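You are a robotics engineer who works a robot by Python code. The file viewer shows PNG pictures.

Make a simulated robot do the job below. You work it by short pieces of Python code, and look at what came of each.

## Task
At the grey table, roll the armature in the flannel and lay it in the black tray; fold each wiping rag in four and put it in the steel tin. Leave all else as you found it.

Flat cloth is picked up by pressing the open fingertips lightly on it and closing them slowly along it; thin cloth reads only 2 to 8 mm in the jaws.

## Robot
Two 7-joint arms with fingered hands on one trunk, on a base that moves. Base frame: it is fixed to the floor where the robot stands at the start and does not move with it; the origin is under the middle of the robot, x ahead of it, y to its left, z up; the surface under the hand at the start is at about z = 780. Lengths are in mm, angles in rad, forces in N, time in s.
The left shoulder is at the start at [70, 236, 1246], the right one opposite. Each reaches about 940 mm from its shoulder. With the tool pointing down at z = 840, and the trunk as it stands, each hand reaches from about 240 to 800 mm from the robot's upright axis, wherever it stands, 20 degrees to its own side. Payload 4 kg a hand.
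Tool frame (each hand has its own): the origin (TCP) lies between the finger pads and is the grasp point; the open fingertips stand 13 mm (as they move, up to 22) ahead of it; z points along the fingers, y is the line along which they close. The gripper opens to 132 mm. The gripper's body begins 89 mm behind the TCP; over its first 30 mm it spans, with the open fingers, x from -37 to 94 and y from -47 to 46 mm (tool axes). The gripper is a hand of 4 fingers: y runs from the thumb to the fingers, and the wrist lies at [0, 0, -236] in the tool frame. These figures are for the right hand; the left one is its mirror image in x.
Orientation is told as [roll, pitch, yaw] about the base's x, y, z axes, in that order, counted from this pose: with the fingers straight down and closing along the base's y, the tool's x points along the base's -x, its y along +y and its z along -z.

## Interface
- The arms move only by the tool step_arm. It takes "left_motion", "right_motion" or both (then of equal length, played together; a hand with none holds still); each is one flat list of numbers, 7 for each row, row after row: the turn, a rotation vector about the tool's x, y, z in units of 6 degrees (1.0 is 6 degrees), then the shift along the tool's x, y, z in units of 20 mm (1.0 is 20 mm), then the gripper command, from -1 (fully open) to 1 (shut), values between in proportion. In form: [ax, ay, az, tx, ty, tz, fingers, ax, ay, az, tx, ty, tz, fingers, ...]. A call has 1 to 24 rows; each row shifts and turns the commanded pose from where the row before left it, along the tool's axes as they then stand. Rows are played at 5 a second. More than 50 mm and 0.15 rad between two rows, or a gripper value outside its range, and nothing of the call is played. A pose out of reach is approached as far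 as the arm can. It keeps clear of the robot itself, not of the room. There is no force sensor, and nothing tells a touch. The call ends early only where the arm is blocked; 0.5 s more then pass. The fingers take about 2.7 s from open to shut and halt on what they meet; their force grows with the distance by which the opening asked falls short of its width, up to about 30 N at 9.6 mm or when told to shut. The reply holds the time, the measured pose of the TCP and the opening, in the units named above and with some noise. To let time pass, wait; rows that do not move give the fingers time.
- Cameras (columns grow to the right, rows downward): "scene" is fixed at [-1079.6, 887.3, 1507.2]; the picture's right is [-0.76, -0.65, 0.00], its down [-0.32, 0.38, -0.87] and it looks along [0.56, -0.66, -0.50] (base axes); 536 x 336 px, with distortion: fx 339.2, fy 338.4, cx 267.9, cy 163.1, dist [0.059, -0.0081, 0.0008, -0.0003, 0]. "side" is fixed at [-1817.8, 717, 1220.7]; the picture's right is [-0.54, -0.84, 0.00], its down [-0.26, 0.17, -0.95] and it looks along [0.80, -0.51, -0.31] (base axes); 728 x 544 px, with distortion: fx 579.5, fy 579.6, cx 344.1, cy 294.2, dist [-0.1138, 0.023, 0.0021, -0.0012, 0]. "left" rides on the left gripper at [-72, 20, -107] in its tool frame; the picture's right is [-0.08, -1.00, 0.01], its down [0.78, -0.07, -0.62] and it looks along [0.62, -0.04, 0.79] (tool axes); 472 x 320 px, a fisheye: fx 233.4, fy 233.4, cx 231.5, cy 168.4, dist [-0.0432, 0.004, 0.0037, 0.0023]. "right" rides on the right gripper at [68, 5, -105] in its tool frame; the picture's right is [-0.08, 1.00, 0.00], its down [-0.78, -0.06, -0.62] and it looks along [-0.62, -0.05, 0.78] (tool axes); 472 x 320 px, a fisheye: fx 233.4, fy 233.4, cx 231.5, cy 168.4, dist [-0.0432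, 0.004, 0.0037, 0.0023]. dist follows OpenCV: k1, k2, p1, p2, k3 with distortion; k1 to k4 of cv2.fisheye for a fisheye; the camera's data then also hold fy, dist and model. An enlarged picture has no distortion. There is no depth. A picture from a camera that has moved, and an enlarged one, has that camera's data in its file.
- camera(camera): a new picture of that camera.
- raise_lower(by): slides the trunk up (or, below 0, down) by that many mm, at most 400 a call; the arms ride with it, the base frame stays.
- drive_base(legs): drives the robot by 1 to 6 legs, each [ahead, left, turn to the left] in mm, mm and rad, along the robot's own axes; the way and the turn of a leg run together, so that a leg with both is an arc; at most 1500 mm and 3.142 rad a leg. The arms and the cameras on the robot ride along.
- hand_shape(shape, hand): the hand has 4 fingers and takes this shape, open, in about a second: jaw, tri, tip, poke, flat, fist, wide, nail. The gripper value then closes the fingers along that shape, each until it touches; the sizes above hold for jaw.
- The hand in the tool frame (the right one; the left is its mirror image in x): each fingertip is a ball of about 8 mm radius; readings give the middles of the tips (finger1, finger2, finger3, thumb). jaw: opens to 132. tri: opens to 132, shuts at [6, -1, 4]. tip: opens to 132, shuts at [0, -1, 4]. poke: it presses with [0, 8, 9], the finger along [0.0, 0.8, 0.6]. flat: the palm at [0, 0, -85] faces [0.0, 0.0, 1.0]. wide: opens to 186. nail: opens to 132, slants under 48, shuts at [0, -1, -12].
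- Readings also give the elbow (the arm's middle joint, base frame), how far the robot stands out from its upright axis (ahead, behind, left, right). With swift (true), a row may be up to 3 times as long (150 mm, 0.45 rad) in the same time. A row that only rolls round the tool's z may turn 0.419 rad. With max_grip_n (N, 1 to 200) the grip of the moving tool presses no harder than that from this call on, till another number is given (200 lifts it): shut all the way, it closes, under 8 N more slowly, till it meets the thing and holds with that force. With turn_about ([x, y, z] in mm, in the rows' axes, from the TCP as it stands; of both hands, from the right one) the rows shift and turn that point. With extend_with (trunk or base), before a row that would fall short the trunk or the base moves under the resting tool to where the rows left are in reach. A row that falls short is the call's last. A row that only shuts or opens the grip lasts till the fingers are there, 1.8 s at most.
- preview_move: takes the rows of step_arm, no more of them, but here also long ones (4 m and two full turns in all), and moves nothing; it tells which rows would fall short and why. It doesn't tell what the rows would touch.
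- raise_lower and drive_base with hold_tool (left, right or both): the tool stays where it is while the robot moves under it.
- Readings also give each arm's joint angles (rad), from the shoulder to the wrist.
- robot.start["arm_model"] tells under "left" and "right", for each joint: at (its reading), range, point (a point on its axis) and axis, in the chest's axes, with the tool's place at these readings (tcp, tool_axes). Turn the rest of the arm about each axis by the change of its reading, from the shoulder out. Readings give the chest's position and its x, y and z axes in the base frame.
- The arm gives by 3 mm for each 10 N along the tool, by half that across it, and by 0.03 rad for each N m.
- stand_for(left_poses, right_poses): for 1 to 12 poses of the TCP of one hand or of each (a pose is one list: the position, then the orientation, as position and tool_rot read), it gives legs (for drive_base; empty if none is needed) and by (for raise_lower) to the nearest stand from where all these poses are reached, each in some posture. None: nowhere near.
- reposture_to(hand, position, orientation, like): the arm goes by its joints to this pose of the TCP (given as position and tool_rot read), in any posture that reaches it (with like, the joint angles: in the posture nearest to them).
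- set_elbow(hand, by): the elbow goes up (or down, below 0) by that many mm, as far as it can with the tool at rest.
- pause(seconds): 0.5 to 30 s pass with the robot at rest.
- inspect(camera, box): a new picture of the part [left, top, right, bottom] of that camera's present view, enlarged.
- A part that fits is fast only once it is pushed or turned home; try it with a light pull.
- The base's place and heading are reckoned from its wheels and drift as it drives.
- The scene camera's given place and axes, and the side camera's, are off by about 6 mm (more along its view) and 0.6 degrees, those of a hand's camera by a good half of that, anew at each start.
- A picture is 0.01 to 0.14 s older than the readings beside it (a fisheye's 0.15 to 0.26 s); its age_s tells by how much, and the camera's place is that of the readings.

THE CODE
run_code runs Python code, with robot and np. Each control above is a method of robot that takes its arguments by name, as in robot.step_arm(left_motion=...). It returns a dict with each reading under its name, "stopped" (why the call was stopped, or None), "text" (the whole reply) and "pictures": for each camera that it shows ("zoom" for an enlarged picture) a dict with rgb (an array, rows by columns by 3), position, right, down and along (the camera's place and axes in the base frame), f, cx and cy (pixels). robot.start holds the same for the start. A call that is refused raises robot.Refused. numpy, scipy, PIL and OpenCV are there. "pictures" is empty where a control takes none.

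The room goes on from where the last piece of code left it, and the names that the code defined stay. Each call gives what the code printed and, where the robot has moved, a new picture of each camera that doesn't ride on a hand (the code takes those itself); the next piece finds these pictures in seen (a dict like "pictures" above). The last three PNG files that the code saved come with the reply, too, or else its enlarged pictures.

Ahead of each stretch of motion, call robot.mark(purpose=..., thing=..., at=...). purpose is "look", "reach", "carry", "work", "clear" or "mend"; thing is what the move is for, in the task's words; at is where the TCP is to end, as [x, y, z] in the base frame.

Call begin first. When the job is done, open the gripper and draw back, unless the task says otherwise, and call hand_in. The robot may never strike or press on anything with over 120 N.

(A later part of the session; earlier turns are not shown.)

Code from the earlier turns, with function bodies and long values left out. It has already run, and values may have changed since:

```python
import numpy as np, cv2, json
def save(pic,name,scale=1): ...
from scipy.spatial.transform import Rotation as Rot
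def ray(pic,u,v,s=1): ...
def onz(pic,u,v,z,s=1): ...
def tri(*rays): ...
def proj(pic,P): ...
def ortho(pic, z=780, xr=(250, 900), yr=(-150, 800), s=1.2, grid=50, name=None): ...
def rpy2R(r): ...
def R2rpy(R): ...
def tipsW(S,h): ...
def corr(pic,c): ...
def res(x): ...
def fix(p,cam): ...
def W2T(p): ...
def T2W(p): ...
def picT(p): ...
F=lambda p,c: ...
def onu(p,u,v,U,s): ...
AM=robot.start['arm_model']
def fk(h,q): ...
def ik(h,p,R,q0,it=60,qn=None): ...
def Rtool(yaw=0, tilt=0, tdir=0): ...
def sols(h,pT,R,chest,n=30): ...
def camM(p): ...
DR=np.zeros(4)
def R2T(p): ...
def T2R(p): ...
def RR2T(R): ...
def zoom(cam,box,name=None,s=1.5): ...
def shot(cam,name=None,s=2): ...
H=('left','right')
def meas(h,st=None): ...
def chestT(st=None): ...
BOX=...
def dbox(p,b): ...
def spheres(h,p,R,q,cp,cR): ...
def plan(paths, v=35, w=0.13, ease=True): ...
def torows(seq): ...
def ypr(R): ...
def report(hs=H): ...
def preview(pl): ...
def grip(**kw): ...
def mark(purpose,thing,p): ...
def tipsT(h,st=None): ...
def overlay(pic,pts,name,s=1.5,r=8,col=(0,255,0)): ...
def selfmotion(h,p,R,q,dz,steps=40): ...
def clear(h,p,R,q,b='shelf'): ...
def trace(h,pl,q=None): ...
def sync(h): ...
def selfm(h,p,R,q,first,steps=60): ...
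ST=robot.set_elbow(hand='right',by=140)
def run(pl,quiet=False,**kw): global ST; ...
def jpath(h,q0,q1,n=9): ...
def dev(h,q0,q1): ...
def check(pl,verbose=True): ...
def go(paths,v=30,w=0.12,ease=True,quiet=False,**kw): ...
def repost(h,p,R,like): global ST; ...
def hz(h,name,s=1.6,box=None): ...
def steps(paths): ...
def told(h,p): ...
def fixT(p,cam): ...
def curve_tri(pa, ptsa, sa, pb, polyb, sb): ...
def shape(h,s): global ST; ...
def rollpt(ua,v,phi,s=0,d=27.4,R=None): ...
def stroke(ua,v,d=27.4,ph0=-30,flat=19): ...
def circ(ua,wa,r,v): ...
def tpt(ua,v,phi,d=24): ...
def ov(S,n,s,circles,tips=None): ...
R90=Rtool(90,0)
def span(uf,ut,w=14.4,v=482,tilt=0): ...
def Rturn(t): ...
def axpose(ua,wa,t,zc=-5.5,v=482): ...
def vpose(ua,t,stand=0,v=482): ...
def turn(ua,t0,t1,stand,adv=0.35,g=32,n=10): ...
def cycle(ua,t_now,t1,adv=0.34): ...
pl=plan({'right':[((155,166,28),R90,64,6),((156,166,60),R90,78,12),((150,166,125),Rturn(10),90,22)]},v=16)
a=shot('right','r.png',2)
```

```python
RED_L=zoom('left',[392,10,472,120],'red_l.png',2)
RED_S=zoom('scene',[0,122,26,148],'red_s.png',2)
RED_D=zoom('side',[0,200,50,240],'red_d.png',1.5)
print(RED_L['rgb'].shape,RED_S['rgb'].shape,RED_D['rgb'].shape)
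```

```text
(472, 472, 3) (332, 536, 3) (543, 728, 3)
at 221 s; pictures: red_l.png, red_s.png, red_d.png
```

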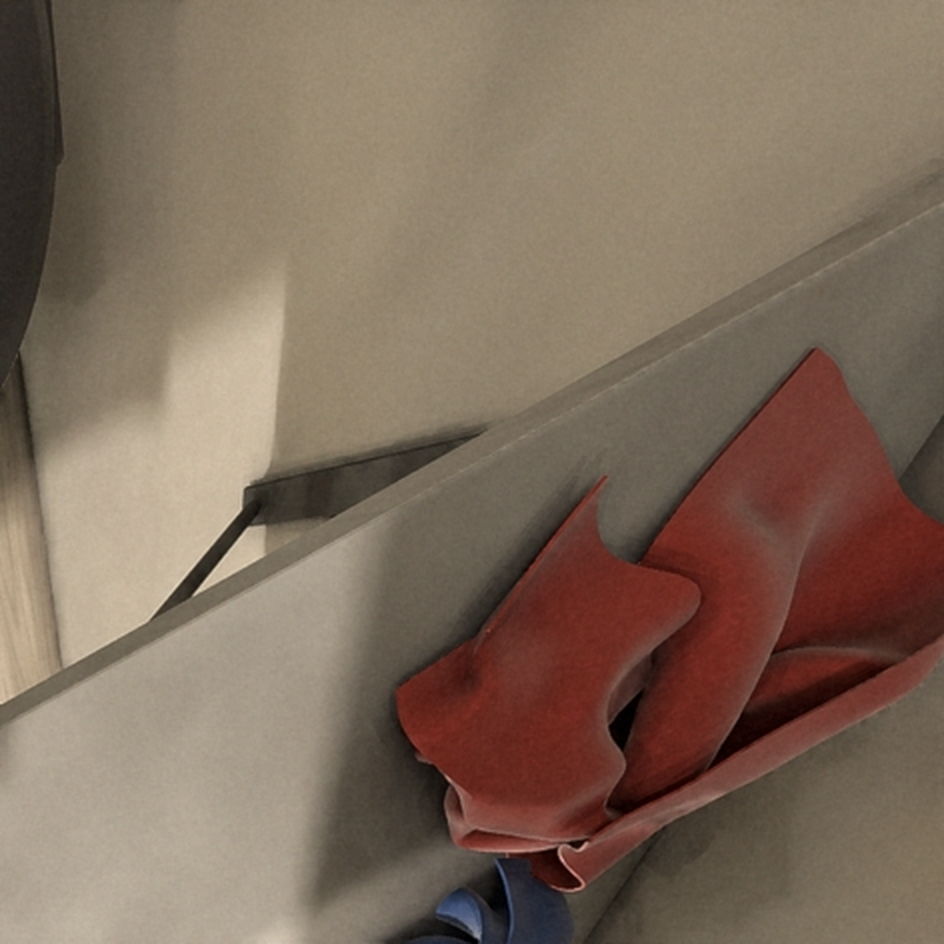

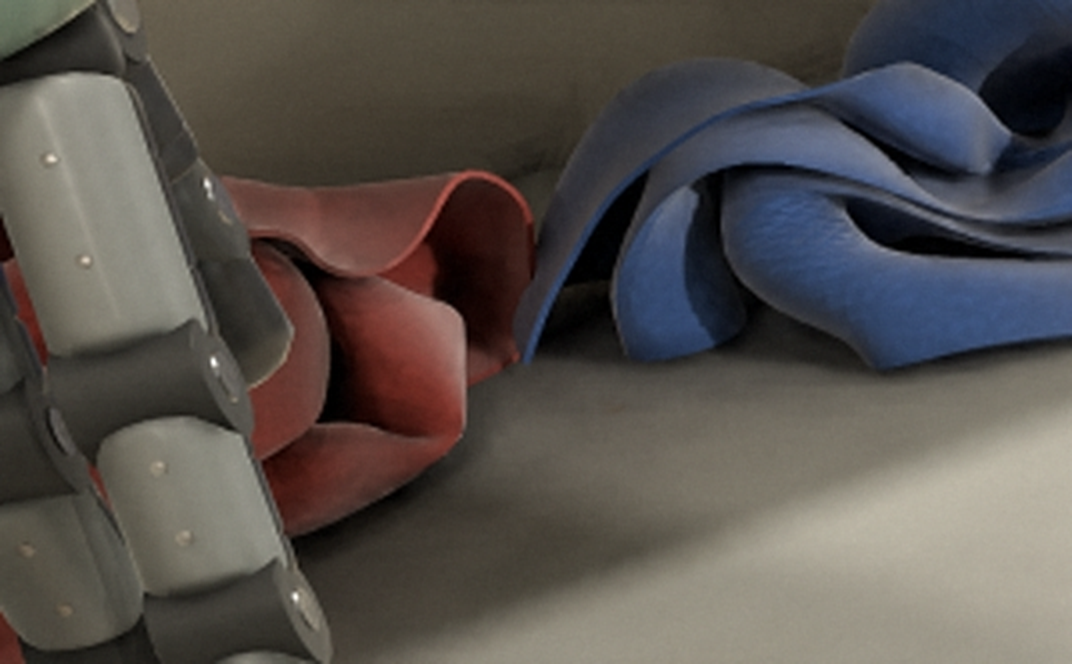

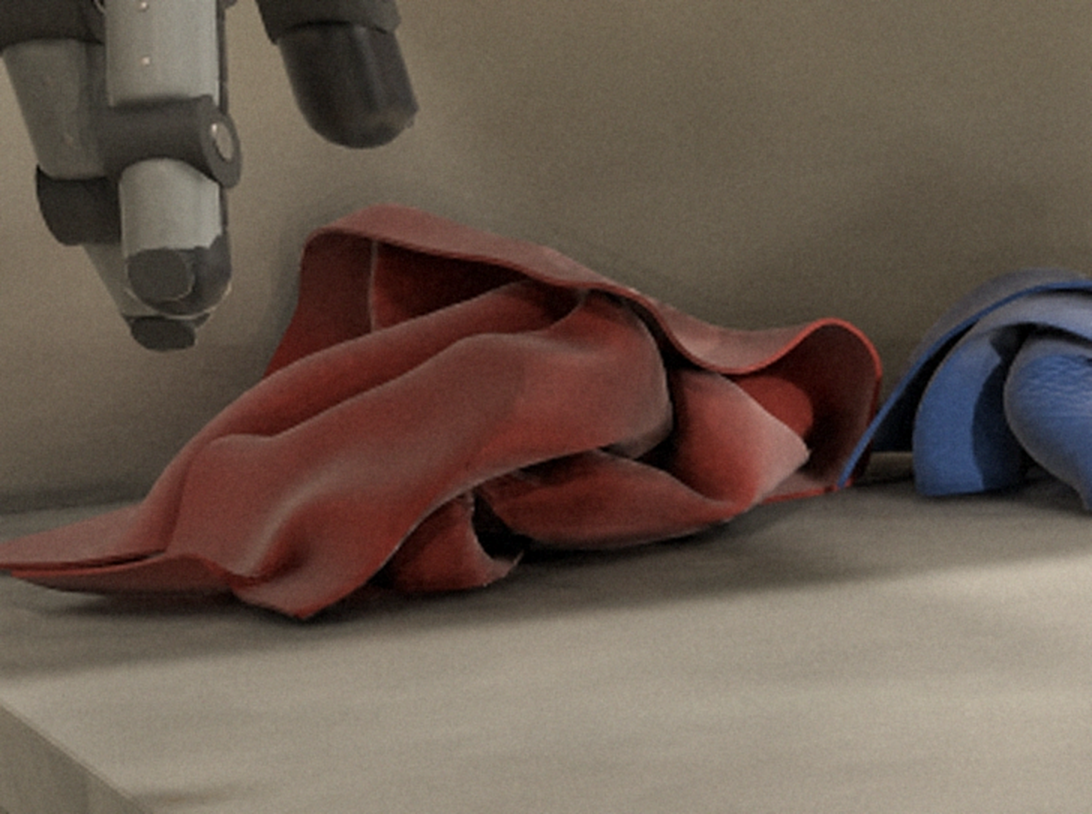

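```python
RED_D=zoom('side',[0,200,16,240],'red_d.png',1.5)
BLU_L=zoom('left',[385,95,455,195],'blu_l.png',2)
BLU_D=zoom('side',[35,195,90,235],'blu_d.png',1.5)
for uv in [(605,477),(815,348),(397,690)]:
    print(uv,[onz(RED_L,*uv,w,2).round() for w in (2,15,30)])
```

```text
(605, 477) [array([399., 638.,   2.]), array([383., 643.,  15.]), array([365., 650.,  30.])]
(815, 348) [array([449., 642.,   2.]), array([430., 647.,  15.]), array([409., 653.,  30.])]
(397, 690) [array([348., 603.,   2.]), array([335., 610.,  15.]), array([321., 619.,  30.])]
at 221 s; pictures: red_d.png, blu_l.png, blu_d.png
```

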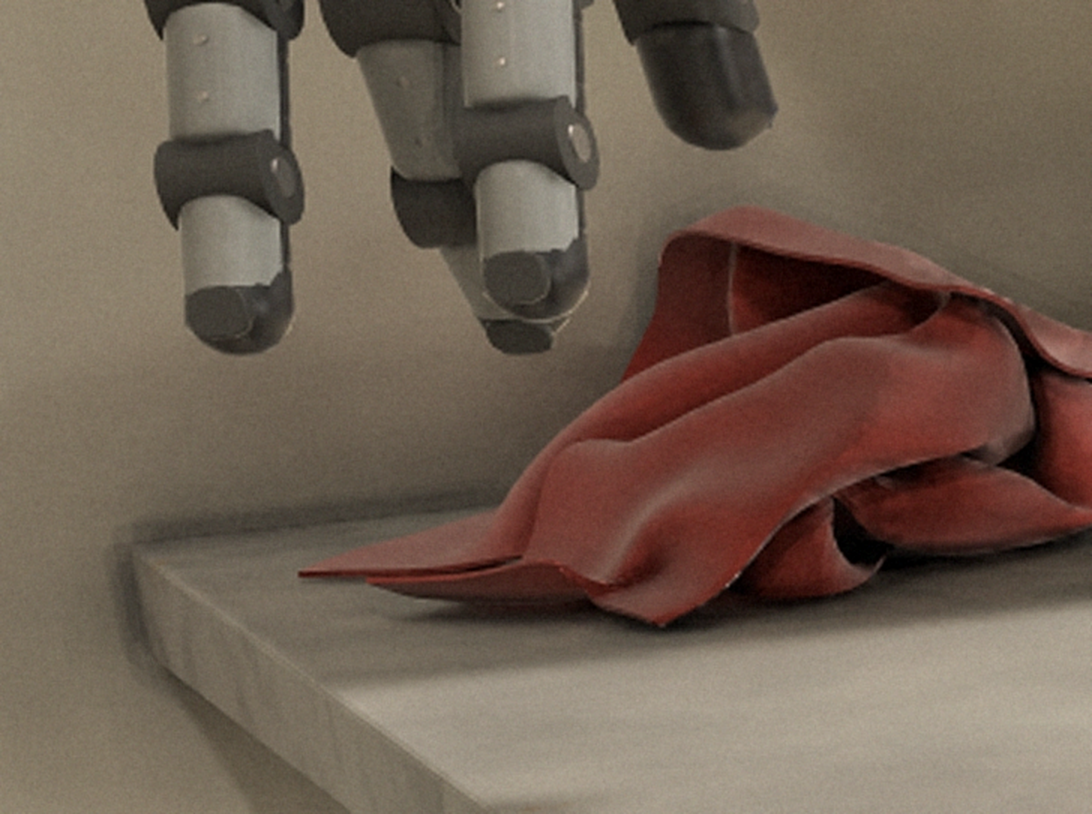

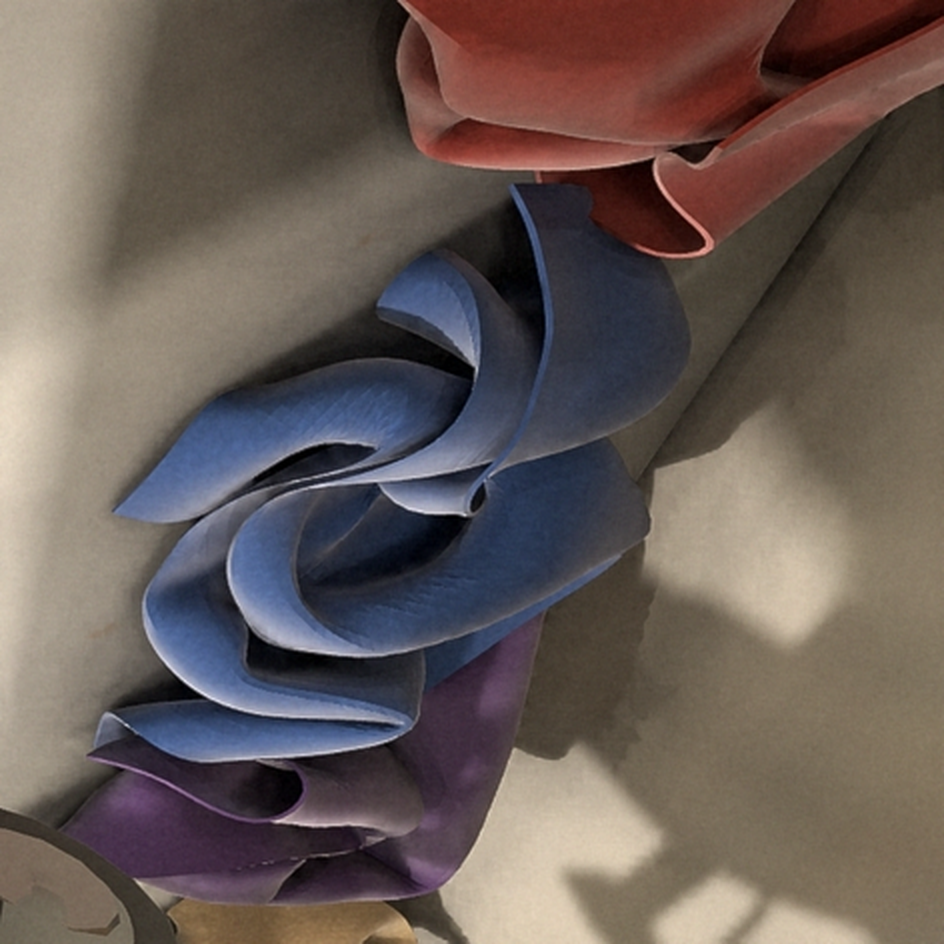

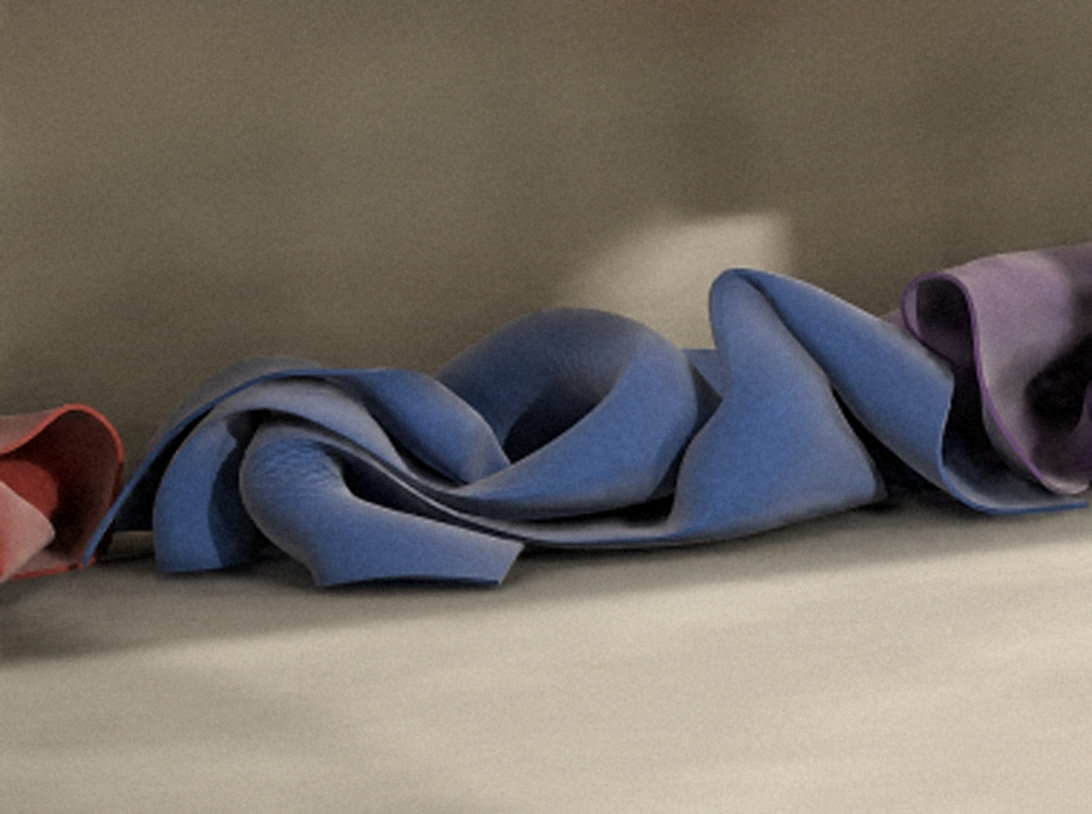

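```python
for l,d in [((815,348),(300,574)),((605,477),(368,580)),((397,690),(660,625)),((690,590),(580,442)),((487,632),(560,566))]:
    print(l,d,tri(ray(RED_L,*l,2),ray(RED_D,*d,1.5)))
print('table far-left corner',onz(RED_D,135,545,0,1.5).round(),onu(RED_D,135,545,514,1.5).round())
print('left edge',[onz(RED_L,*uv,0,2).round() for uv in [(0,725),(470,455),(940,207)]])
print('left edge side',[onz(RED_D,*uv,0,1.5).round() for uv in [(340,697),(480,805)]])
RED_L2=zoom('left',[430,30,472,110],'red_l.png',2)
```

```text
(815, 348) (300, 574) (array([442.43, 648.22,   5.66]), [4.2, 4.2])
(605, 477) (368, 580) (array([384.83, 646.47,  13.09]), [3.6, 3.6])
(397, 690) (660, 625) (array([343.52, 607.52,   5.59]), [2.4, 2.4])
(690, 590) (580, 442) (array([407.77, 605.62,  30.74]), [0.9, 0.9])
(487, 632) (560, 566) (array([359.79, 619.  ,  16.3 ]), [3.0, 3.0])
table far-left corner [525. 667.   0.] [514. 669.   2.]
left edge [array([202., 662.,   0.]), array([355., 663.,  -0.]), array([466., 659.,   0.])]
left edge side [array([332., 666.,   0.]), array([210., 666.,   0.])]
at 221 s; pictures: red_l.png
```

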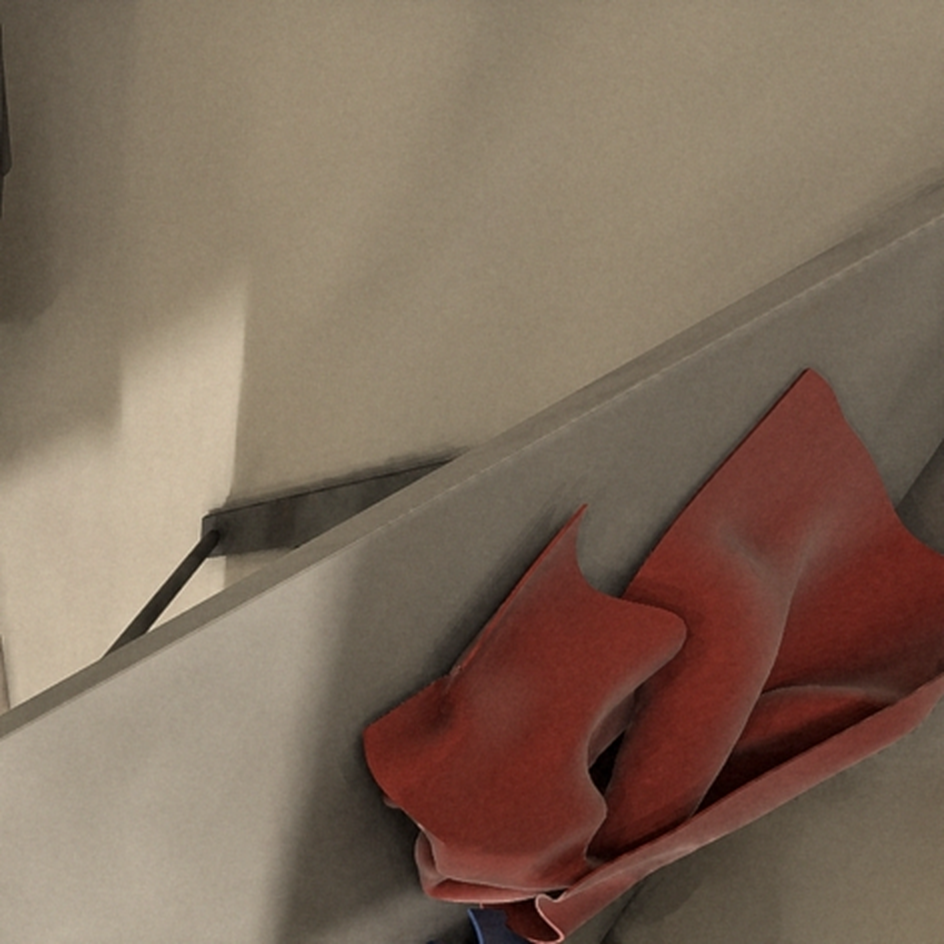

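```python
def Raz(az,tilt,roll=0):
    # fingers point to azimuth az, tilt from straight down; roll 0: thumb on top/far (closing in the vertical plane); +-90: closing level
    return Rtool(90+az,tilt,az)@Rot.from_euler('z',roll,degrees=True).as_matrix()
for h in H:
    sx=1 if h=='right' else -1
    for r in (0,90,-90):
        Rr=Raz(0,90,r); print(h,r,'z',Rr[:,2].round(2),'fingers side',Rr[:,1].round(2),'cam side',(sx*Rr[:,0]).round(2))
cp0,cR0=chestT(); print(cp0,cR0.round(3))
for h in H:
    print(h,fk(h,np.array(ST[h+'_joint angles']))[2].round(),fk(h,np.array(ST[h+'_joint angles']))[3].round(2))
z=zoom('scene',[0,230,90,336],'z.png',1.5)
z2=zoom('side',[0,280,120,480],'z2.png',1.2)
```

```text
left 0 z [ 1.  0. -0.] fingers side [-0.  0. -1.] cam side [0. 1. 0.]
left 90 z [ 1.  0. -0.] fingers side [0. 1. 0.] cam side [ 0. -0.  1.]
left -90 z [ 1.  0. -0.] fingers side [-0. -1. -0.] cam side [-0.  0. -1.]
right 0 z [ 1.  0. -0.] fingers side [-0.  0. -1.] cam side [-0. -1. -0.]
right 90 z [ 1.  0. -0.] fingers side [0. 1. 0.] cam side [-0.  0. -1.]
right -90 z [ 1.  0. -0.] fingers side [-0. -1. -0.] cam side [ 0. -0.  1.]
[-398.42  398.56  464.2 ] [[ 1.  0.  0.]
 [-0.  1.  0.]
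 [-0. -0.  1.]]
left [[  65.  160.    1.]
 [  65.  233.    1.]
 [ 131.  313.   18.]
 [ 307.  480.   49.]
 [ 495.  283.  -25.]
 [ 509.  276. -102.]
 [ 514.  268. -156.]] [[ 0.   -1.   -0.  ]
 [-0.25 -0.    0.97]
 [-0.63 -0.76 -0.16]
 [-0.09  0.28 -0.96]
 [-0.81 -0.58 -0.09]
 [-0.56  0.81 -0.18]
 [-0.1   0.15  0.98]]
right [[  65. -164.    0.]
 [  65. -238.    0.]
 [ 139. -309.   20.]
 [ 332. -455.   57.]
 [ 493. -239.  -25.]
 [ 503. -236. -103.]
 [ 513. -236. -157.]] [[ 0.   -1.   -0.  ]
 [ 0.26  0.   -0.97]
 [ 0.7  -0.69  0.19]
 [ 0.06  0.32  0.95]
 [ 0.88 -0.47  0.1 ]
 [ 0.46  0.88  0.09]
 [ 0.18  0.01 -0.98]]
at 221 s; pictures: z.png, z2.png
```

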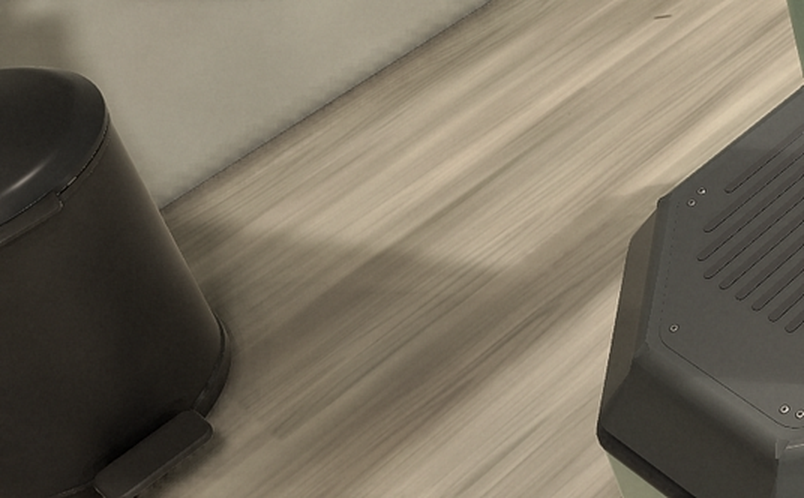

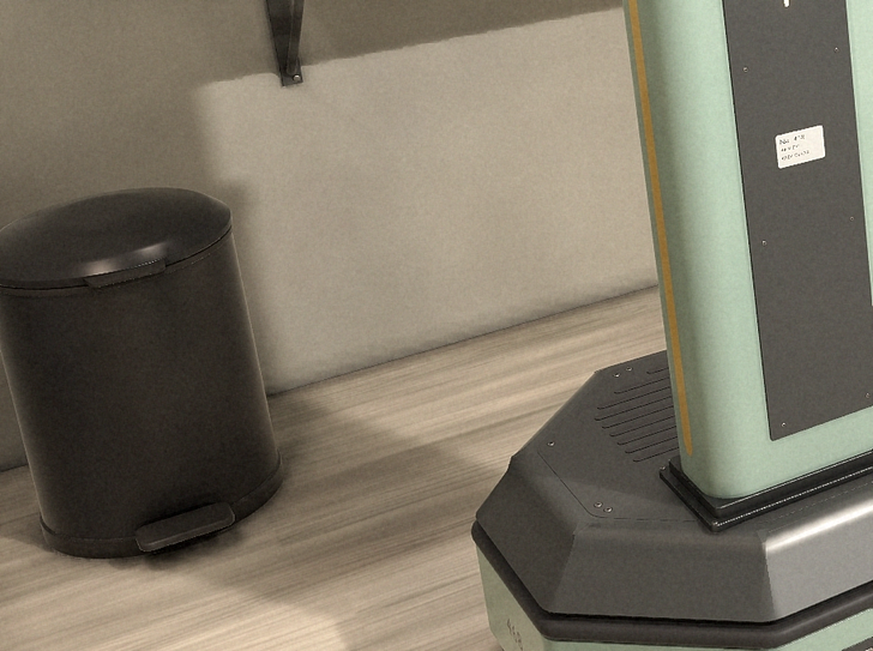

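```python
from scipy.spatial.transform import Slerp
def dense(p0,R0,p1,R1,dv=30,dw=0.12):
    n=int(np.ceil(max(np.linalg.norm(np.array(p1,float)-p0)/dv,Rot.from_matrix(R0.T@R1).magnitude()/dw,1)))
    sl=Slerp([0,1],Rot.from_matrix([R0,R1]))
    return [(p0+(np.array(p1,float)-p0)*t,sl(t).as_matrix()) for t in np.linspace(0,1,n+1)[1:]]
def simpath(h,keys,chest,q0=None,start=None,verbose=True,cR_=np.eye(3)):
    q=np.array(ST[h+'_joint angles']) if q0 is None else np.array(q0); chest=np.array(chest,float)
    pp,RR,_,_=fk(h,q); p0=cR_@pp+chest; R0=cR_@RR; lo,hi=np.array(AM[h]['range']).T; res=[]
    for nme,p1,R1 in keys:
        em=0; cl=(999,'')
        for p,R in dense(p0,R0,p1,R1):
            q,e=ik(h,cR_.T@(p-chest),cR_.T@R,q); em=max(em,e)
            for n_,c,r in spheres(h,p,R,q,chest,cR_):
                for b in BOX:
                    d=round(dbox(c,BOX[b])-r)
                    if d<cl[0]: cl=(d,n_,b)
        mg=np.minimum(q-lo,hi-q); p0=np.array(p1,float); R0=R1
        res.append((nme,em,mg.min(),cl,q.copy()))
        if verbose: print('%-8s e%.3f mg %.2f J%d'%(nme,em,mg.min(),mg.argmin()+1),cl if cl[0]<40 else '',q.round(2),'elbow',(cR_@fk(h,q)[2][3]+chest).round())
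    return res
KL=[('pre',(300,600,110),Raz(0,50,90)),('grasp',(420,590,35),Raz(0,52,90)),('out',(180,580,130),Raz(-10,45,60)),('hang',(120,570,430),Raz(-45,60,20)),
    ('back',(90,680,330),Raz(-60,65,0)),('side',(120,600,160),Raz(-65,85,0)),('spread',(80,690,320),Rtool(90,35,-70)),('lay',(190,690,140),Rtool(90,35,-30)),
    ('fold',(-20,690,30),Rtool(90,50,-15)),('pre2',(30,760,30),Raz(-70,65,0)),('g2',(30,690,0),Raz(-70,65,0)),('mid2',(30,570,135),Rtool(20,15,-50)),('end2',(30,450,35),Rtool(0,35,90))]
KR=[('pre',(60,380,160),Raz(60,75,0)),('corner',(120,520,150),Raz(65,90,0)),('hang',(120,500,430),Raz(60,55,0)),('spread',(80,440,320),Rtool(90,35,70)),('lay',(190,440,140),Rtool(90,35,30)),
    ('fold',(-20,440,30),Rtool(90,50,15)),('pack',(-18,500,0),Raz(0,70,0)),('up',(50,480,300),Raz(0,60,0)),('tin0',(330,440,520),Rtool(150,40,30)),('tin',(370,420,380),Rtool(180,38,60))]
for chest in [(-398,398,464),(-398,540,464),(-450,540,464)]:
    print('=====',chest); simpath('left',KL,chest); simpath('right',KR,chest)
```

```text
===== (-398, 398, 464)
pre      e0.000 mg 0.24 J3  [ 1.76  0.61 -2.32  1.75 -0.44 -0.71 -2.21] elbow [-36. 811. 501.]
grasp    e0.000 mg 0.24 J3  [ 1.49  0.33 -2.32  1.09 -0.25 -0.44 -2.31] elbow [  1. 722. 419.]
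out      e0.000 mg 0.36 J4  [ 1.77  0.86 -2.2   2.15 -0.57 -0.78 -1.83] elbow [-88. 878. 496.]
hang     e0.000 mg 0.17 J4  [ 2.29  1.39 -1.89  2.34 -0.73  0.09 -1.55] elbow [-256.  967.  520.]
back     e0.000 mg 0.39 J4  [ 2.13  1.72 -2.05  2.12 -0.64  0.55 -1.89] elbow [-345.  979.  440.]
side     e0.000 mg 0.11 J3  [ 1.48  1.17 -2.45  1.76  0.71  0.59 -1.86] elbow [-181.  944.  428.]
spread   e0.000 mg 0.32 J5  [ 2.41  1.35 -2.16  2.01 -1.14  0.56 -0.75] elbow [-253.  965.  529.]
lay      e0.000 mg 0.24 J3  [ 1.97  1.14 -2.33  1.95 -0.55 -0.11 -0.85] elbow [-171.  937.  512.]
fold     e0.000 mg 0.02 J3  [ 1.2   1.42 -2.54  2.33  0.75 -0.54 -1.92] elbow [-278.  973.  417.]
pre2     e0.000 mg 0.14 J3  [ 1.38  1.36 -2.43  1.52  0.3   0.9  -2.19] elbow [-245.  967.  425.]
g2       e0.000 mg 0.16 J3  [ 1.27  1.25 -2.41  1.6   0.39  0.71 -2.18] elbow [-214.  954.  405.]
mid2     e0.001 mg 0.21 J4  [ 2.06  0.83 -2.29  2.3  -0.87 -0.1  -1.44] elbow [-100.  871.  567.]
end2     e0.000 mg 0.02 J5  [ 1.66 -0.36 -2.31  1.39 -1.44  0.3  -1.5 ] elbow [-15. 488. 472.]
pre      e0.000 mg 0.30 J4  [ 1.25  1.02 -2.11  2.22  0.39 -0.15 -2.15] elbow [-142. -121.  385.]
corner   e0.000 mg 0.59 J3  [ 1.07  0.55 -1.98  1.75  0.6   0.01 -2.1 ] elbow [-65.   4. 304.]
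hang     e0.000 mg 0.44 J4  [ 2.07  0.57 -1.66  2.07 -0.7  -0.07 -0.95] elbow [-59.  -0. 609.]
spread   e0.000 mg 0.43 J4  [ 1.95  0.59 -1.66  2.08 -0.94  0.13  0.06] elbow [-47.  -6. 576.]
lay      e0.000 mg 0.61 J3  [ 1.72  0.3  -1.96  1.8  -0.84 -0.43 -0.15] elbow [  6.  87. 504.]
fold     e0.117 mg 0.02 J5  [ 1.41 -0.14 -2.25  2.05 -1.45 -1.22  0.85] elbow [  1. 232. 390.]
pack     e0.000 mg 0.03 J6  [ 0.91 -0.13 -2.18  1.65 -0.47 -1.98 -0.53] elbow [-74. 233. 241.]
up       e0.138 mg 0.02 J6  [ 0.93  0.19 -1.32  2.26 -0.15 -1.99 -1.68] elbow [-50. 124. 263.]
tin0     e0.190 mg 0.02 J2  [ 1.58 -0.38  0.38  0.76 -1.16 -1.8  -2.86] elbow [ -6. 279. 499.]
tin      e0.055 mg 0.02 J7 (25, 'palm', 'tin') [ 1.75 -0.07 -0.69  0.16 -1.41 -0.35 -2.98] elbow [  3. 204. 550.]
===== (-398, 540, 464)
pre      e0.000 mg 0.30 J3  [ 1.74  0.2  -2.26  1.6  -0.73 -0.71 -1.8 ] elbow [ 11. 819. 504.]
grasp    e0.000 mg 0.20 J3  [ 1.47 -0.02 -2.37  0.88 -0.43 -0.43 -2.06] elbow [ 10. 746. 407.]
out      e0.000 mg 0.50 J5  [ 1.7   0.38 -2.05  2.01 -0.96 -0.83 -1.29] elbow [ -1. 876. 495.]
hang     e0.000 mg 0.16 J4  [ 2.08  0.95 -1.66  2.36 -0.78 -0.23 -1.22] elbow [-134. 1038.  575.]
back     e0.000 mg 0.17 J4  [ 1.78  1.46 -1.81  2.35 -0.41  0.15 -1.64] elbow [-265. 1116.  473.]
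side     e0.000 mg 0.53 J3  [ 1.19  1.02 -2.04  1.91  0.48  0.28 -2.05] elbow [-146. 1055.  377.]
spread   e0.000 mg 0.33 J4  [ 2.03  1.13 -1.75  2.18 -1.02  0.36 -0.33] elbow [-172. 1074.  540.]
lay      e0.000 mg 0.51 J4  [ 1.7   0.87 -1.96  2.   -0.73 -0.36 -0.58] elbow [ -88. 1021.  485.]
fold     e0.001 mg 0.15 J4  [ 0.67  0.93 -2.09  2.36  1.28 -0.89 -2.45] elbow [-202. 1036.  276.]
pre2     e0.001 mg 0.35 J3  [ 1.23  1.29 -2.22  1.83  0.18  0.52 -2.27] elbow [-224. 1100.  407.]
g2       e0.000 mg 0.36 J3  [ 1.13  1.12 -2.2   1.82  0.28  0.36 -2.26] elbow [-181. 1074.  374.]
mid2     e0.001 mg 0.34 J4  [ 1.84  0.44 -1.98  2.17 -1.02 -0.15 -1.11] elbow [-15. 894. 541.]
end2     e0.258 mg 0.02 J2  [ 1.61 -0.38 -2.12  1.27 -1.45  0.23 -1.52] elbow [-20. 619. 462.]
pre      e0.000 mg 0.35 J3  [ 1.4   1.38 -2.22  2.16  0.28  0.26 -2.13] elbow [-248.  -34.  430.]
corner   e0.000 mg 0.46 J3  [ 1.15  0.86 -2.1   1.83  0.66  0.25 -2.04] elbow [-113.   56.  350.]
hang     e0.000 mg 0.31 J4  [ 2.22  0.97 -1.86  2.2  -0.61  0.15 -1.13] elbow [-152.   32.  591.]
spread   e0.000 mg 0.32 J4  [ 2.16  0.97 -1.91  2.2  -0.86  0.31 -0.17] elbow [-144.   32.  578.]
lay      e0.000 mg 0.45 J3  [ 1.82  0.67 -2.12  1.99 -0.67 -0.37 -0.39] elbow [-50. 106. 519.]
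fold     e0.131 mg 0.02 J3  [ 1.28  0.64 -2.55  2.33  0.93 -1.22 -1.71] elbow [-63. 108. 358.]
pack     e0.204 mg 0.02 J6  [ 1.16  0.04 -2.52  1.98 -0.17 -1.99 -0.47] elbow [-24. 306. 302.]
up       e0.099 mg 0.02 J4  [ 0.86  0.49 -1.22  2.49 -0.04 -1.99 -1.84] elbow [-82. 167. 263.]
tin0     e0.261 mg 0.02 J6  [ 1.6  -0.28  0.71  0.81 -1.33 -1.99 -2.98] elbow [  6. 379. 500.]
tin      e0.249 mg 0.02 J5 (25, 'palm', 'tin') [ 1.85  0.05 -1.65  0.11 -1.45  0.64 -2.96] elbow [  3. 315. 560.]
===== (-450, 540, 464)
pre      e0.000 mg 0.28 J3  [ 1.71  0.16 -2.28  1.4  -0.64 -0.59 -1.91] elbow [-39. 805. 495.]
grasp    e0.004 mg 0.02 J3  [ 1.24 -0.25 -2.54  0.18 -0.38 -0.03 -2.09] elbow [-79. 671. 333.]
out      e0.001 mg 0.59 J3  [ 1.64  0.41 -1.98  1.84 -0.86 -0.76 -1.52] elbow [-55. 887. 476.]
hang     e0.000 mg 0.33 J4  [ 1.96  0.91 -1.6   2.19 -0.77 -0.19 -1.36] elbow [-164. 1028.  557.]
back     e0.000 mg 0.33 J4  [ 1.67  1.34 -1.7   2.18 -0.41  0.19 -1.65] elbow [-276. 1105.  473.]
side     e0.000 mg 0.70 J3  [ 1.12  0.96 -1.86  1.76  0.38  0.35 -1.99] elbow [-186. 1040.  361.]
spread   e0.000 mg 0.39 J5  [ 1.9   1.03 -1.63  1.98 -1.08  0.37 -0.45] elbow [-189. 1055.  530.]
lay      e0.000 mg 0.70 J5  [ 1.61  0.81 -1.84  1.81 -0.77 -0.28 -0.67] elbow [-123. 1005.  467.]
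fold     e0.001 mg 0.23 J4  [ 1.06  0.9  -2.32  2.29  0.99 -1.   -1.99] elbow [-191. 1032.  333.]
pre2     e0.000 mg 0.06 J3  [ 1.45  1.1  -2.51  1.68  0.41  0.54 -2.06] elbow [-215. 1075.  419.]
g2       e0.000 mg 0.12 J3  [ 1.32  0.95 -2.45  1.68  0.47  0.38 -2.05] elbow [-178. 1044.  389.]
mid2     e0.000 mg 0.30 J3  [ 2.04  0.31 -2.26  2.03 -0.72  0.01 -1.15] elbow [-75. 856. 603.]
end2     e0.276 mg 0.02 J2  [ 1.59 -0.38 -2.15  1.13 -1.45  0.21 -1.66] elbow [-72. 620. 456.]
pre      e0.000 mg 0.41 J3  [ 1.4   1.28 -2.16  2.02  0.28  0.28 -2.03] elbow [-264.  -23.  426.]
corner   e0.000 mg 0.54 J3  [ 1.15  0.8  -2.03  1.67  0.62  0.31 -1.94] elbow [-150.   73.  346.]
hang     e0.000 mg 0.48 J4  [ 2.16  0.9  -1.86  2.03 -0.59  0.2  -1.22] elbow [-180.   49.  590.]
spread   e0.000 mg 0.50 J4  [ 2.08  0.89 -1.88  2.01 -0.88  0.35 -0.28] elbow [-170.   51.  574.]
lay      e0.000 mg 0.48 J3  [ 1.78  0.62 -2.08  1.8  -0.66 -0.27 -0.47] elbow [-90. 122. 511.]
fold     e0.000 mg 0.03 J3  [ 1.2   0.57 -2.54  2.23  1.3  -1.19 -2.01] elbow [-112.  131.  330.]
pack     e0.292 mg 0.02 J5  [ 0.96  0.31 -2.41  1.76  1.45 -1.17 -2.22] elbow [-121.  216.  253.]
up       e0.289 mg 0.05 J4  [ 1.27  0.58 -1.64  2.46  0.57 -1.92 -2.06] elbow [-91. 139. 372.]
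tin0     e0.152 mg 0.02 J7  [ 1.61 -0.2   0.62  0.73 -1.31 -1.87 -2.98] elbow [-42. 355. 503.]
tin      e0.034 mg 0.26 J4 (25, 'palm', 'tin') [ 1.87  0.07 -2.3   0.29 -0.74  1.15 -2.26] elbow [-46. 302. 548.]
at 221 s; pictures: none, as the robot has not moved
```

```python
KL=[('pre',(300,600,110),Raz(0,50,90)),('grasp',(420,590,35),Raz(0,52,90)),('out',(180,580,130),Raz(-10,45,60)),('hang',(120,570,430),Raz(-45,60,20)),
    ('back',(90,680,330),Raz(-60,65,0)),('side',(120,600,160),Raz(-65,85,-70)),('spread',(80,690,320),Rtool(90,35,-70)),('lay',(190,690,140),Rtool(80,35,-50)),
    ('fold',(-20,690,15),Raz(-40,55,0)),('pre2',(30,760,30),Raz(-70,65,0)),('g2',(30,690,0),Raz(-70,65,0)),('mid2',(30,570,135),Rtool(20,25,-60)),('end2',(30,450,35),Rtool(10,5,0)),
    ('up',(-40,520,90),Raz(-50,35,0)),('pack',(-18,500,0),Raz(-45,65,0)),('up',(50,480,300),Raz(-45,55,0)),('tin0',(330,480,500),Raz(-40,50,0)),('tin',(345,480,385),Raz(-40,38,0)),('tin0',(330,300,480),Raz(-40,50,0)),('tin',(345,300,385),Raz(-40,38,0))]
KR=[('pre',(60,380,160),Raz(60,75,30)),('corner',(120,520,150),Raz(65,90,70)),('hang',(120,500,430),Raz(60,55,60)),('spread',(80,440,320),Rtool(90,35,70)),('lay',(190,440,140),Rtool(100,35,50)),
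    ('fold',(-20,440,15),Raz(45,55,0)),('pack',(-18,500,0),Raz(45,65,0)),('up',(50,480,300),Raz(45,55,0)),('tin0',(330,480,500),Raz(40,50,0)),('tin',(345,480,385),Raz(40,38,0)),('tin0',(330,300,480),Raz(40,50,0)),('tin',(345,300,385),Raz(40,38,0))]
for chest in [(-398,398,464),(-398,490,464)]:
    print('=====',chest); simpath('left',KL,chest); simpath('right',KR,chest)
```

```text
===== (-398, 398, 464)
pre      e0.000 mg 0.24 J3  [ 1.76  0.61 -2.32  1.75 -0.44 -0.71 -2.21] elbow [-36. 811. 501.]
grasp    e0.000 mg 0.24 J3  [ 1.49  0.33 -2.32  1.09 -0.25 -0.44 -2.31] elbow [  1. 722. 419.]
out      e0.000 mg 0.36 J4  [ 1.77  0.86 -2.2   2.15 -0.57 -0.78 -1.83] elbow [-88. 878. 496.]
hang     e0.000 mg 0.17 J4  [ 2.29  1.39 -1.89  2.34 -0.73  0.09 -1.55] elbow [-256.  967.  520.]
back     e0.000 mg 0.39 J4  [ 2.13  1.72 -2.05  2.12 -0.64  0.55 -1.89] elbow [-345.  979.  440.]
side     e0.000 mg 0.21 J3  [ 1.42  1.2  -2.36  1.77  0.65  0.6  -0.66] elbow [-190.  947.  422.]
spread   e0.000 mg 0.34 J3  [ 2.46  1.35 -2.22  2.01 -1.12  0.57 -0.74] elbow [-254.  964.  533.]
lay      e0.000 mg 0.20 J3  [ 1.99  1.11 -2.37  1.8  -0.52  0.21 -1.02] elbow [-164.  933.  516.]
fold     e0.000 mg 0.04 J3  [ 1.33  1.53 -2.53  2.12  0.4   0.02 -2.23] elbow [-308.  978.  433.]
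pre2     e0.000 mg 0.13 J3  [ 1.38  1.36 -2.43  1.52  0.31  0.9  -2.19] elbow [-245.  967.  425.]
g2       e0.000 mg 0.16 J3  [ 1.27  1.25 -2.41  1.6   0.39  0.71 -2.18] elbow [-214.  954.  405.]
mid2     e0.001 mg 0.19 J4  [ 2.03  1.03 -2.33  2.32 -0.72 -0.12 -1.64] elbow [-146.  918.  535.]
end2     e0.000 mg 0.33 J3  [ 1.78  0.19 -2.23  1.96 -0.93 -0.11 -1.28] elbow [  9. 673. 520.]
up       e0.017 mg 0.02 J4  [ 0.06  0.8  -0.31  2.49 -1.4  -0.67 -1.65] elbow [-288.  874.  218.]
pack     e0.000 mg 0.07 J7 (28, 'cam', 'table') [-0.61  0.43 -0.08  2.11 -0.54 -0.17 -2.93] elbow [-487.  775.  187.]
up       e0.099 mg 0.02 J4  [ 0.73  0.81 -0.37  2.49 -1.43 -0.37 -1.2 ] elbow [-146.  876.  301.]
tin0     e0.028 mg 0.03 J5  [ 1.67  0.48 -0.87  1.27 -1.43 -0.21 -1.55] elbow [-17. 770. 517.]
tin      e0.000 mg 0.02 J5 (30, 'palm', 'tin') [ 1.6   0.4  -1.    1.13 -1.44 -0.22 -1.63] elbow [ -4. 744. 494.]
tin0     e0.000 mg 0.17 J5  [ 1.71  0.13 -0.99  1.11 -1.3  -0.36 -1.43] elbow [ 10. 649. 530.]
tin      e0.000 mg 0.14 J5 (30, 'palm', 'tin') [ 1.69  0.   -1.1   0.82 -1.32 -0.29 -1.55] elbow [ 10. 604. 522.]
pre      e0.000 mg 0.30 J4  [ 1.21  1.03 -2.05  2.22  0.36 -0.15 -1.63] elbow [-148. -123.  379.]
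corner   e0.000 mg 0.72 J3  [ 0.98  0.57 -1.85  1.76  0.51  0.04 -0.93] elbow [-80.  -3. 287.]
hang     e0.000 mg 0.45 J4  [ 1.98  0.57 -1.56  2.07 -0.78 -0.09  0.07] elbow [-50.  -1. 589.]
spread   e0.000 mg 0.43 J4  [ 1.95  0.59 -1.66  2.08 -0.93  0.13  0.06] elbow [-47.  -6. 577.]
lay      e0.000 mg 0.63 J3  [ 1.68  0.42 -1.94  1.77 -0.69 -0.23 -0.46] elbow [ -4.  47. 490.]
fold     e0.001 mg 0.05 J3  [ 1.2   0.41 -2.52  2.13  0.89 -0.9  -2.15] elbow [-37.  40. 323.]
pack     e0.000 mg 0.08 J3 (28, 'cam', 'table') [ 1.02  0.24 -2.49  1.9   1.14 -0.81 -2.31] elbow [-55.  95. 264.]
up       e0.001 mg 0.11 J4  [ 1.77  0.45 -1.61  2.4  -1.04 -0.71 -0.53] elbow [-13.  37. 528.]
tin0     e0.000 mg 0.44 J5  [ 2.    0.22 -1.52  1.19 -1.03  0.05 -1.17] elbow [-20. 114. 612.]
tin      e0.000 mg 0.40 J5 (30, 'palm', 'tin') [ 1.91  0.09 -1.64  0.99 -1.07  0.14 -1.25] elbow [ -3. 161. 579.]
tin0     e0.000 mg 0.44 J5  [ 1.97  0.64 -1.52  1.43 -1.03  0.14 -1.33] elbow [-60. -23. 581.]
tin      e0.000 mg 0.37 J5 (30, 'palm', 'tin') [ 1.91  0.51 -1.63  1.26 -1.09  0.18 -1.4 ] elbow [-32.  18. 569.]
===== (-398, 490, 464)
pre      e0.000 mg 0.28 J3  [ 1.75  0.34 -2.28  1.68 -0.64 -0.73 -1.93] elbow [  1. 819. 505.]
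grasp    e0.000 mg 0.21 J3  [ 1.49  0.11 -2.36  0.99 -0.37 -0.46 -2.14] elbow [ 12. 740. 415.]
out      e0.000 mg 0.43 J4  [ 1.72  0.54 -2.1   2.08 -0.83 -0.84 -1.45] elbow [-23. 880. 498.]
hang     e0.000 mg 0.14 J4  [ 2.16  1.12 -1.75  2.38 -0.73 -0.12 -1.33] elbow [-180. 1022.  561.]
back     e0.000 mg 0.23 J4  [ 1.92  1.58 -1.92  2.29 -0.46  0.3  -1.72] elbow [-303. 1071.  465.]
side     e0.000 mg 0.45 J3  [ 1.25  1.11 -2.11  1.88  0.51  0.4  -0.79] elbow [-167. 1022.  394.]
spread   e0.000 mg 0.37 J4  [ 2.18  1.22 -1.92  2.15 -1.02  0.44 -0.46] elbow [-208. 1040.  541.]
lay      e0.000 mg 0.46 J3  [ 1.79  1.   -2.11  1.88 -0.6   0.02 -0.88] elbow [-125. 1002.  497.]
fold     e0.000 mg 0.10 J3  [ 1.17  1.29 -2.47  2.22  0.59 -0.26 -2.28] elbow [-235. 1052.  398.]
pre2     e0.000 mg 0.13 J3  [ 1.4   1.3  -2.44  1.74  0.27  0.65 -2.23] elbow [-227. 1053.  423.]
g2       e0.000 mg 0.17 J3  [ 1.27  1.14 -2.4   1.76  0.38  0.47 -2.21] elbow [-184. 1031.  395.]
mid2     e0.000 mg 0.21 J4  [ 1.96  0.71 -2.23  2.31 -0.68 -0.21 -1.36] elbow [-67. 932. 554.]
end2     e0.000 mg 0.34 J2  [ 1.76 -0.06 -2.18  1.77 -0.94 -0.01 -1.17] elbow [  9. 678. 515.]
up       e0.001 mg 0.04 J4  [ 1.68  0.61 -2.26  2.47 -0.49 -0.81 -1.07] elbow [-33. 902. 479.]
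pack     e0.001 mg 0.21 J3 (28, 'cam', 'table') [ 0.91  0.7  -2.35  2.06  0.98 -0.48 -2.43] elbow [-124.  930.  276.]
up       e0.057 mg 0.02 J4  [ 1.16  0.64 -0.94  2.49 -1.41 -0.65 -0.82] elbow [-55. 909. 366.]
tin0     e0.000 mg 0.07 J5  [ 1.69  0.3  -0.91  1.2  -1.39 -0.3  -1.47] elbow [  2. 801. 527.]
tin      e0.000 mg 0.06 J5 (30, 'palm', 'tin') [ 1.63  0.21 -1.03  1.02 -1.4  -0.29 -1.56] elbow [ 11. 771. 503.]
tin0     e0.000 mg 0.27 J5  [ 1.77 -0.11 -1.04  0.83 -1.2  -0.37 -1.48] elbow [ -1. 657. 550.]
tin      e0.001 mg 0.02 J2 (30, 'palm', 'tin') [ 1.84 -0.38 -1.33  0.25 -1.19 -0.04 -1.63] elbow [-35. 566. 557.]
pre      e0.000 mg 0.32 J4  [ 1.3   1.27 -2.13  2.2   0.31  0.11 -1.62] elbow [-215.  -72.  414.]
corner   e0.000 mg 0.62 J3  [ 1.05  0.78 -1.95  1.83  0.56  0.17 -0.89] elbow [-107.   28.  322.]
hang     e0.000 mg 0.34 J4  [ 2.09  0.84 -1.69  2.18 -0.69  0.05 -0.02] elbow [-110.   14.  588.]
spread   e0.000 mg 0.33 J4  [ 2.08  0.84 -1.81  2.18 -0.87  0.24 -0.07] elbow [-107.   13.  581.]
lay      e0.000 mg 0.53 J3  [ 1.75  0.64 -2.04  1.88 -0.61 -0.16 -0.58] elbow [-40.  66. 502.]
fold     e0.000 mg 0.14 J3  [ 1.12  0.81 -2.43  2.23  0.76 -0.63 -2.3 ] elbow [-114.   15.  332.]
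pack     e0.000 mg 0.21 J3 (28, 'cam', 'table') [ 0.91  0.62 -2.36  2.04  1.   -0.54 -2.43] elbow [-112.   69.  266.]
up       e0.068 mg 0.02 J4  [ 1.08  0.67 -0.84  2.49 -1.43 -0.6  -0.89] elbow [-68.  56. 349.]
tin0     e0.000 mg 0.06 J5  [ 1.68  0.32 -0.89  1.22 -1.41 -0.29 -1.49] elbow [ -0. 165. 523.]
tin      e0.000 mg 0.05 J5 (30, 'palm', 'tin') [ 1.62  0.24 -1.01  1.04 -1.42 -0.29 -1.58] elbow [ 10. 194. 499.]
tin0     e0.000 mg 0.02 J5  [ 1.61  0.67 -0.83  1.29 -1.45 -0.1  -1.7 ] elbow [-47.  56. 497.]
tin      e0.000 mg 0.02 J5 (30, 'palm', 'tin') [ 1.63  0.59 -1.04  1.13 -1.44 -0.09 -1.76] elbow [-31.  81. 497.]
at 221 s; pictures: none, as the robot has not moved
```

```python
def bestq(h,p,R,chest,n=14,seed=0):
    lo,hi=np.array(AM[h]['range']).T; r_=np.random.default_rng(seed); best=(-1,None)
    for i in range(n):
        q0=np.array([1.6,0.6,-2.0,1.7,-0.3,0,-1.2])+r_.normal(0,1,7)*[0.4,0.4,0.35,0.3,0.7,0.4,0.6]
        q,e=ik(h,np.array(p,float)-chest,R,np.clip(q0,lo+.05,hi-.05))
        if e<2e-3 and q[2]<-1.0:
            m=np.minimum(q-lo,hi-q).min()
            if m>best[0]: best=(m,q)
    return best
KL2=[k for k in KL if k[0] in('grasp','hang','side','spread','fold','g2','mid2','end2','pack','tin')]
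KR2=[k for k in KR if k[0] in('corner','hang','fold','pack','tin')]+[('tan',(400,90,40),Raz(-10,58,-90)),('purple',(400,270,40),Raz(0,55,-90))]
for chest in [(-398,398,464),(-450,450,464),(-470,480,420),(-440,480,464)]:
    print('=====',chest)
    for h,K_ in (('left',KL2),('right',KR2)):
        print(h,' '.join('%s %.2f'%(k[0],bestq(h,k[1],k[2],np.array(chest,float))[0]) for k in K_))
```

```text
===== (-398, 398, 464)
left grasp 0.45 hang 0.18 side 0.72 spread 0.34 fold 0.40 g2 0.67 mid2 0.20 end2 0.42 pack 0.42 tin 0.60 tin 0.45
right corner 0.75 hang 0.47 fold 0.37 pack 0.47 tin 0.48 tin 0.60 tan 0.42 purple 0.49
===== (-450, 450, 464)
left grasp 0.49 hang 0.32 side 0.81 spread 0.40 fold 0.41 g2 0.71 mid2 0.38 end2 0.42 pack 0.50 tin 0.56 tin 0.09
right corner 0.85 hang 0.55 fold 0.39 pack 0.57 tin 0.46 tin 0.51 tan 0.41 purple 0.44
===== (-470, 480, 420)
left grasp 0.43 hang 0.43 side 0.76 spread 0.48 fold 0.30 g2 0.75 mid2 0.41 end2 0.37 pack 0.42 tin 0.40 tin -1.00
right corner 0.80 hang 0.65 fold 0.30 pack 0.45 tin 0.39 tin 0.49 tan 0.42 purple 0.47
===== (-440, 480, 464)
left grasp 0.49 hang 0.28 side 0.76 spread 0.46 fold 0.36 g2 0.71 mid2 0.35 end2 0.39 pack 0.49 tin 0.58 tin 0.02
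right corner 0.81 hang 0.49 fold 0.36 pack 0.52 tin 0.57 tin 0.51 tan 0.39 purple 0.42
at 221 s; pictures: none, as the robot has not moved
```

```python
REF_L=zoom('left',[95,60,195,160],'a.png',1.5); REF_L2=zoom('left',[380,0,460,80]); REF_Lf=shot('left'); REF_R=shot('right')
print(DR)
mark('reach','wiping rag',(91,706,125))
ST=robot.drive_base(legs=[[-45,65,0]]); print(ST['stopped'],ST['robot x, y, heading'])
for h in H: sync(h)
report(); print(chestT())
N_L=zoom('left',[95,100,195,200],'b.png',1.5); NLf=shot('left','l.png',2)
```

```text
[0.  1.5 5.5 0. ]
None [-112.5, 386.8, 0.145]
left at [ 91.9 704.2 125.3] err [-0.7 -0.5  0.5] rot err 0.000 grip 89.1 q [1.817, 0.862, -2.009, 1.834, -1.114, 0.101, -1.124]
right at [104.9 228.6 124.9] err [-0.7 -0.5  0.5] rot err 0.000 grip 85.8 q [1.829, 0.756, -2.023, 1.862, -1.171, -0.052, -0.489]
(array([-442.88,  463.04,  464.4 ]), array([[ 1.,  0.,  0.],
       [-0.,  1.,  0.],
       [-0., -0.,  1.]]))
at 222 s; pictures: scene, side, a.png, b.png, l.png
```

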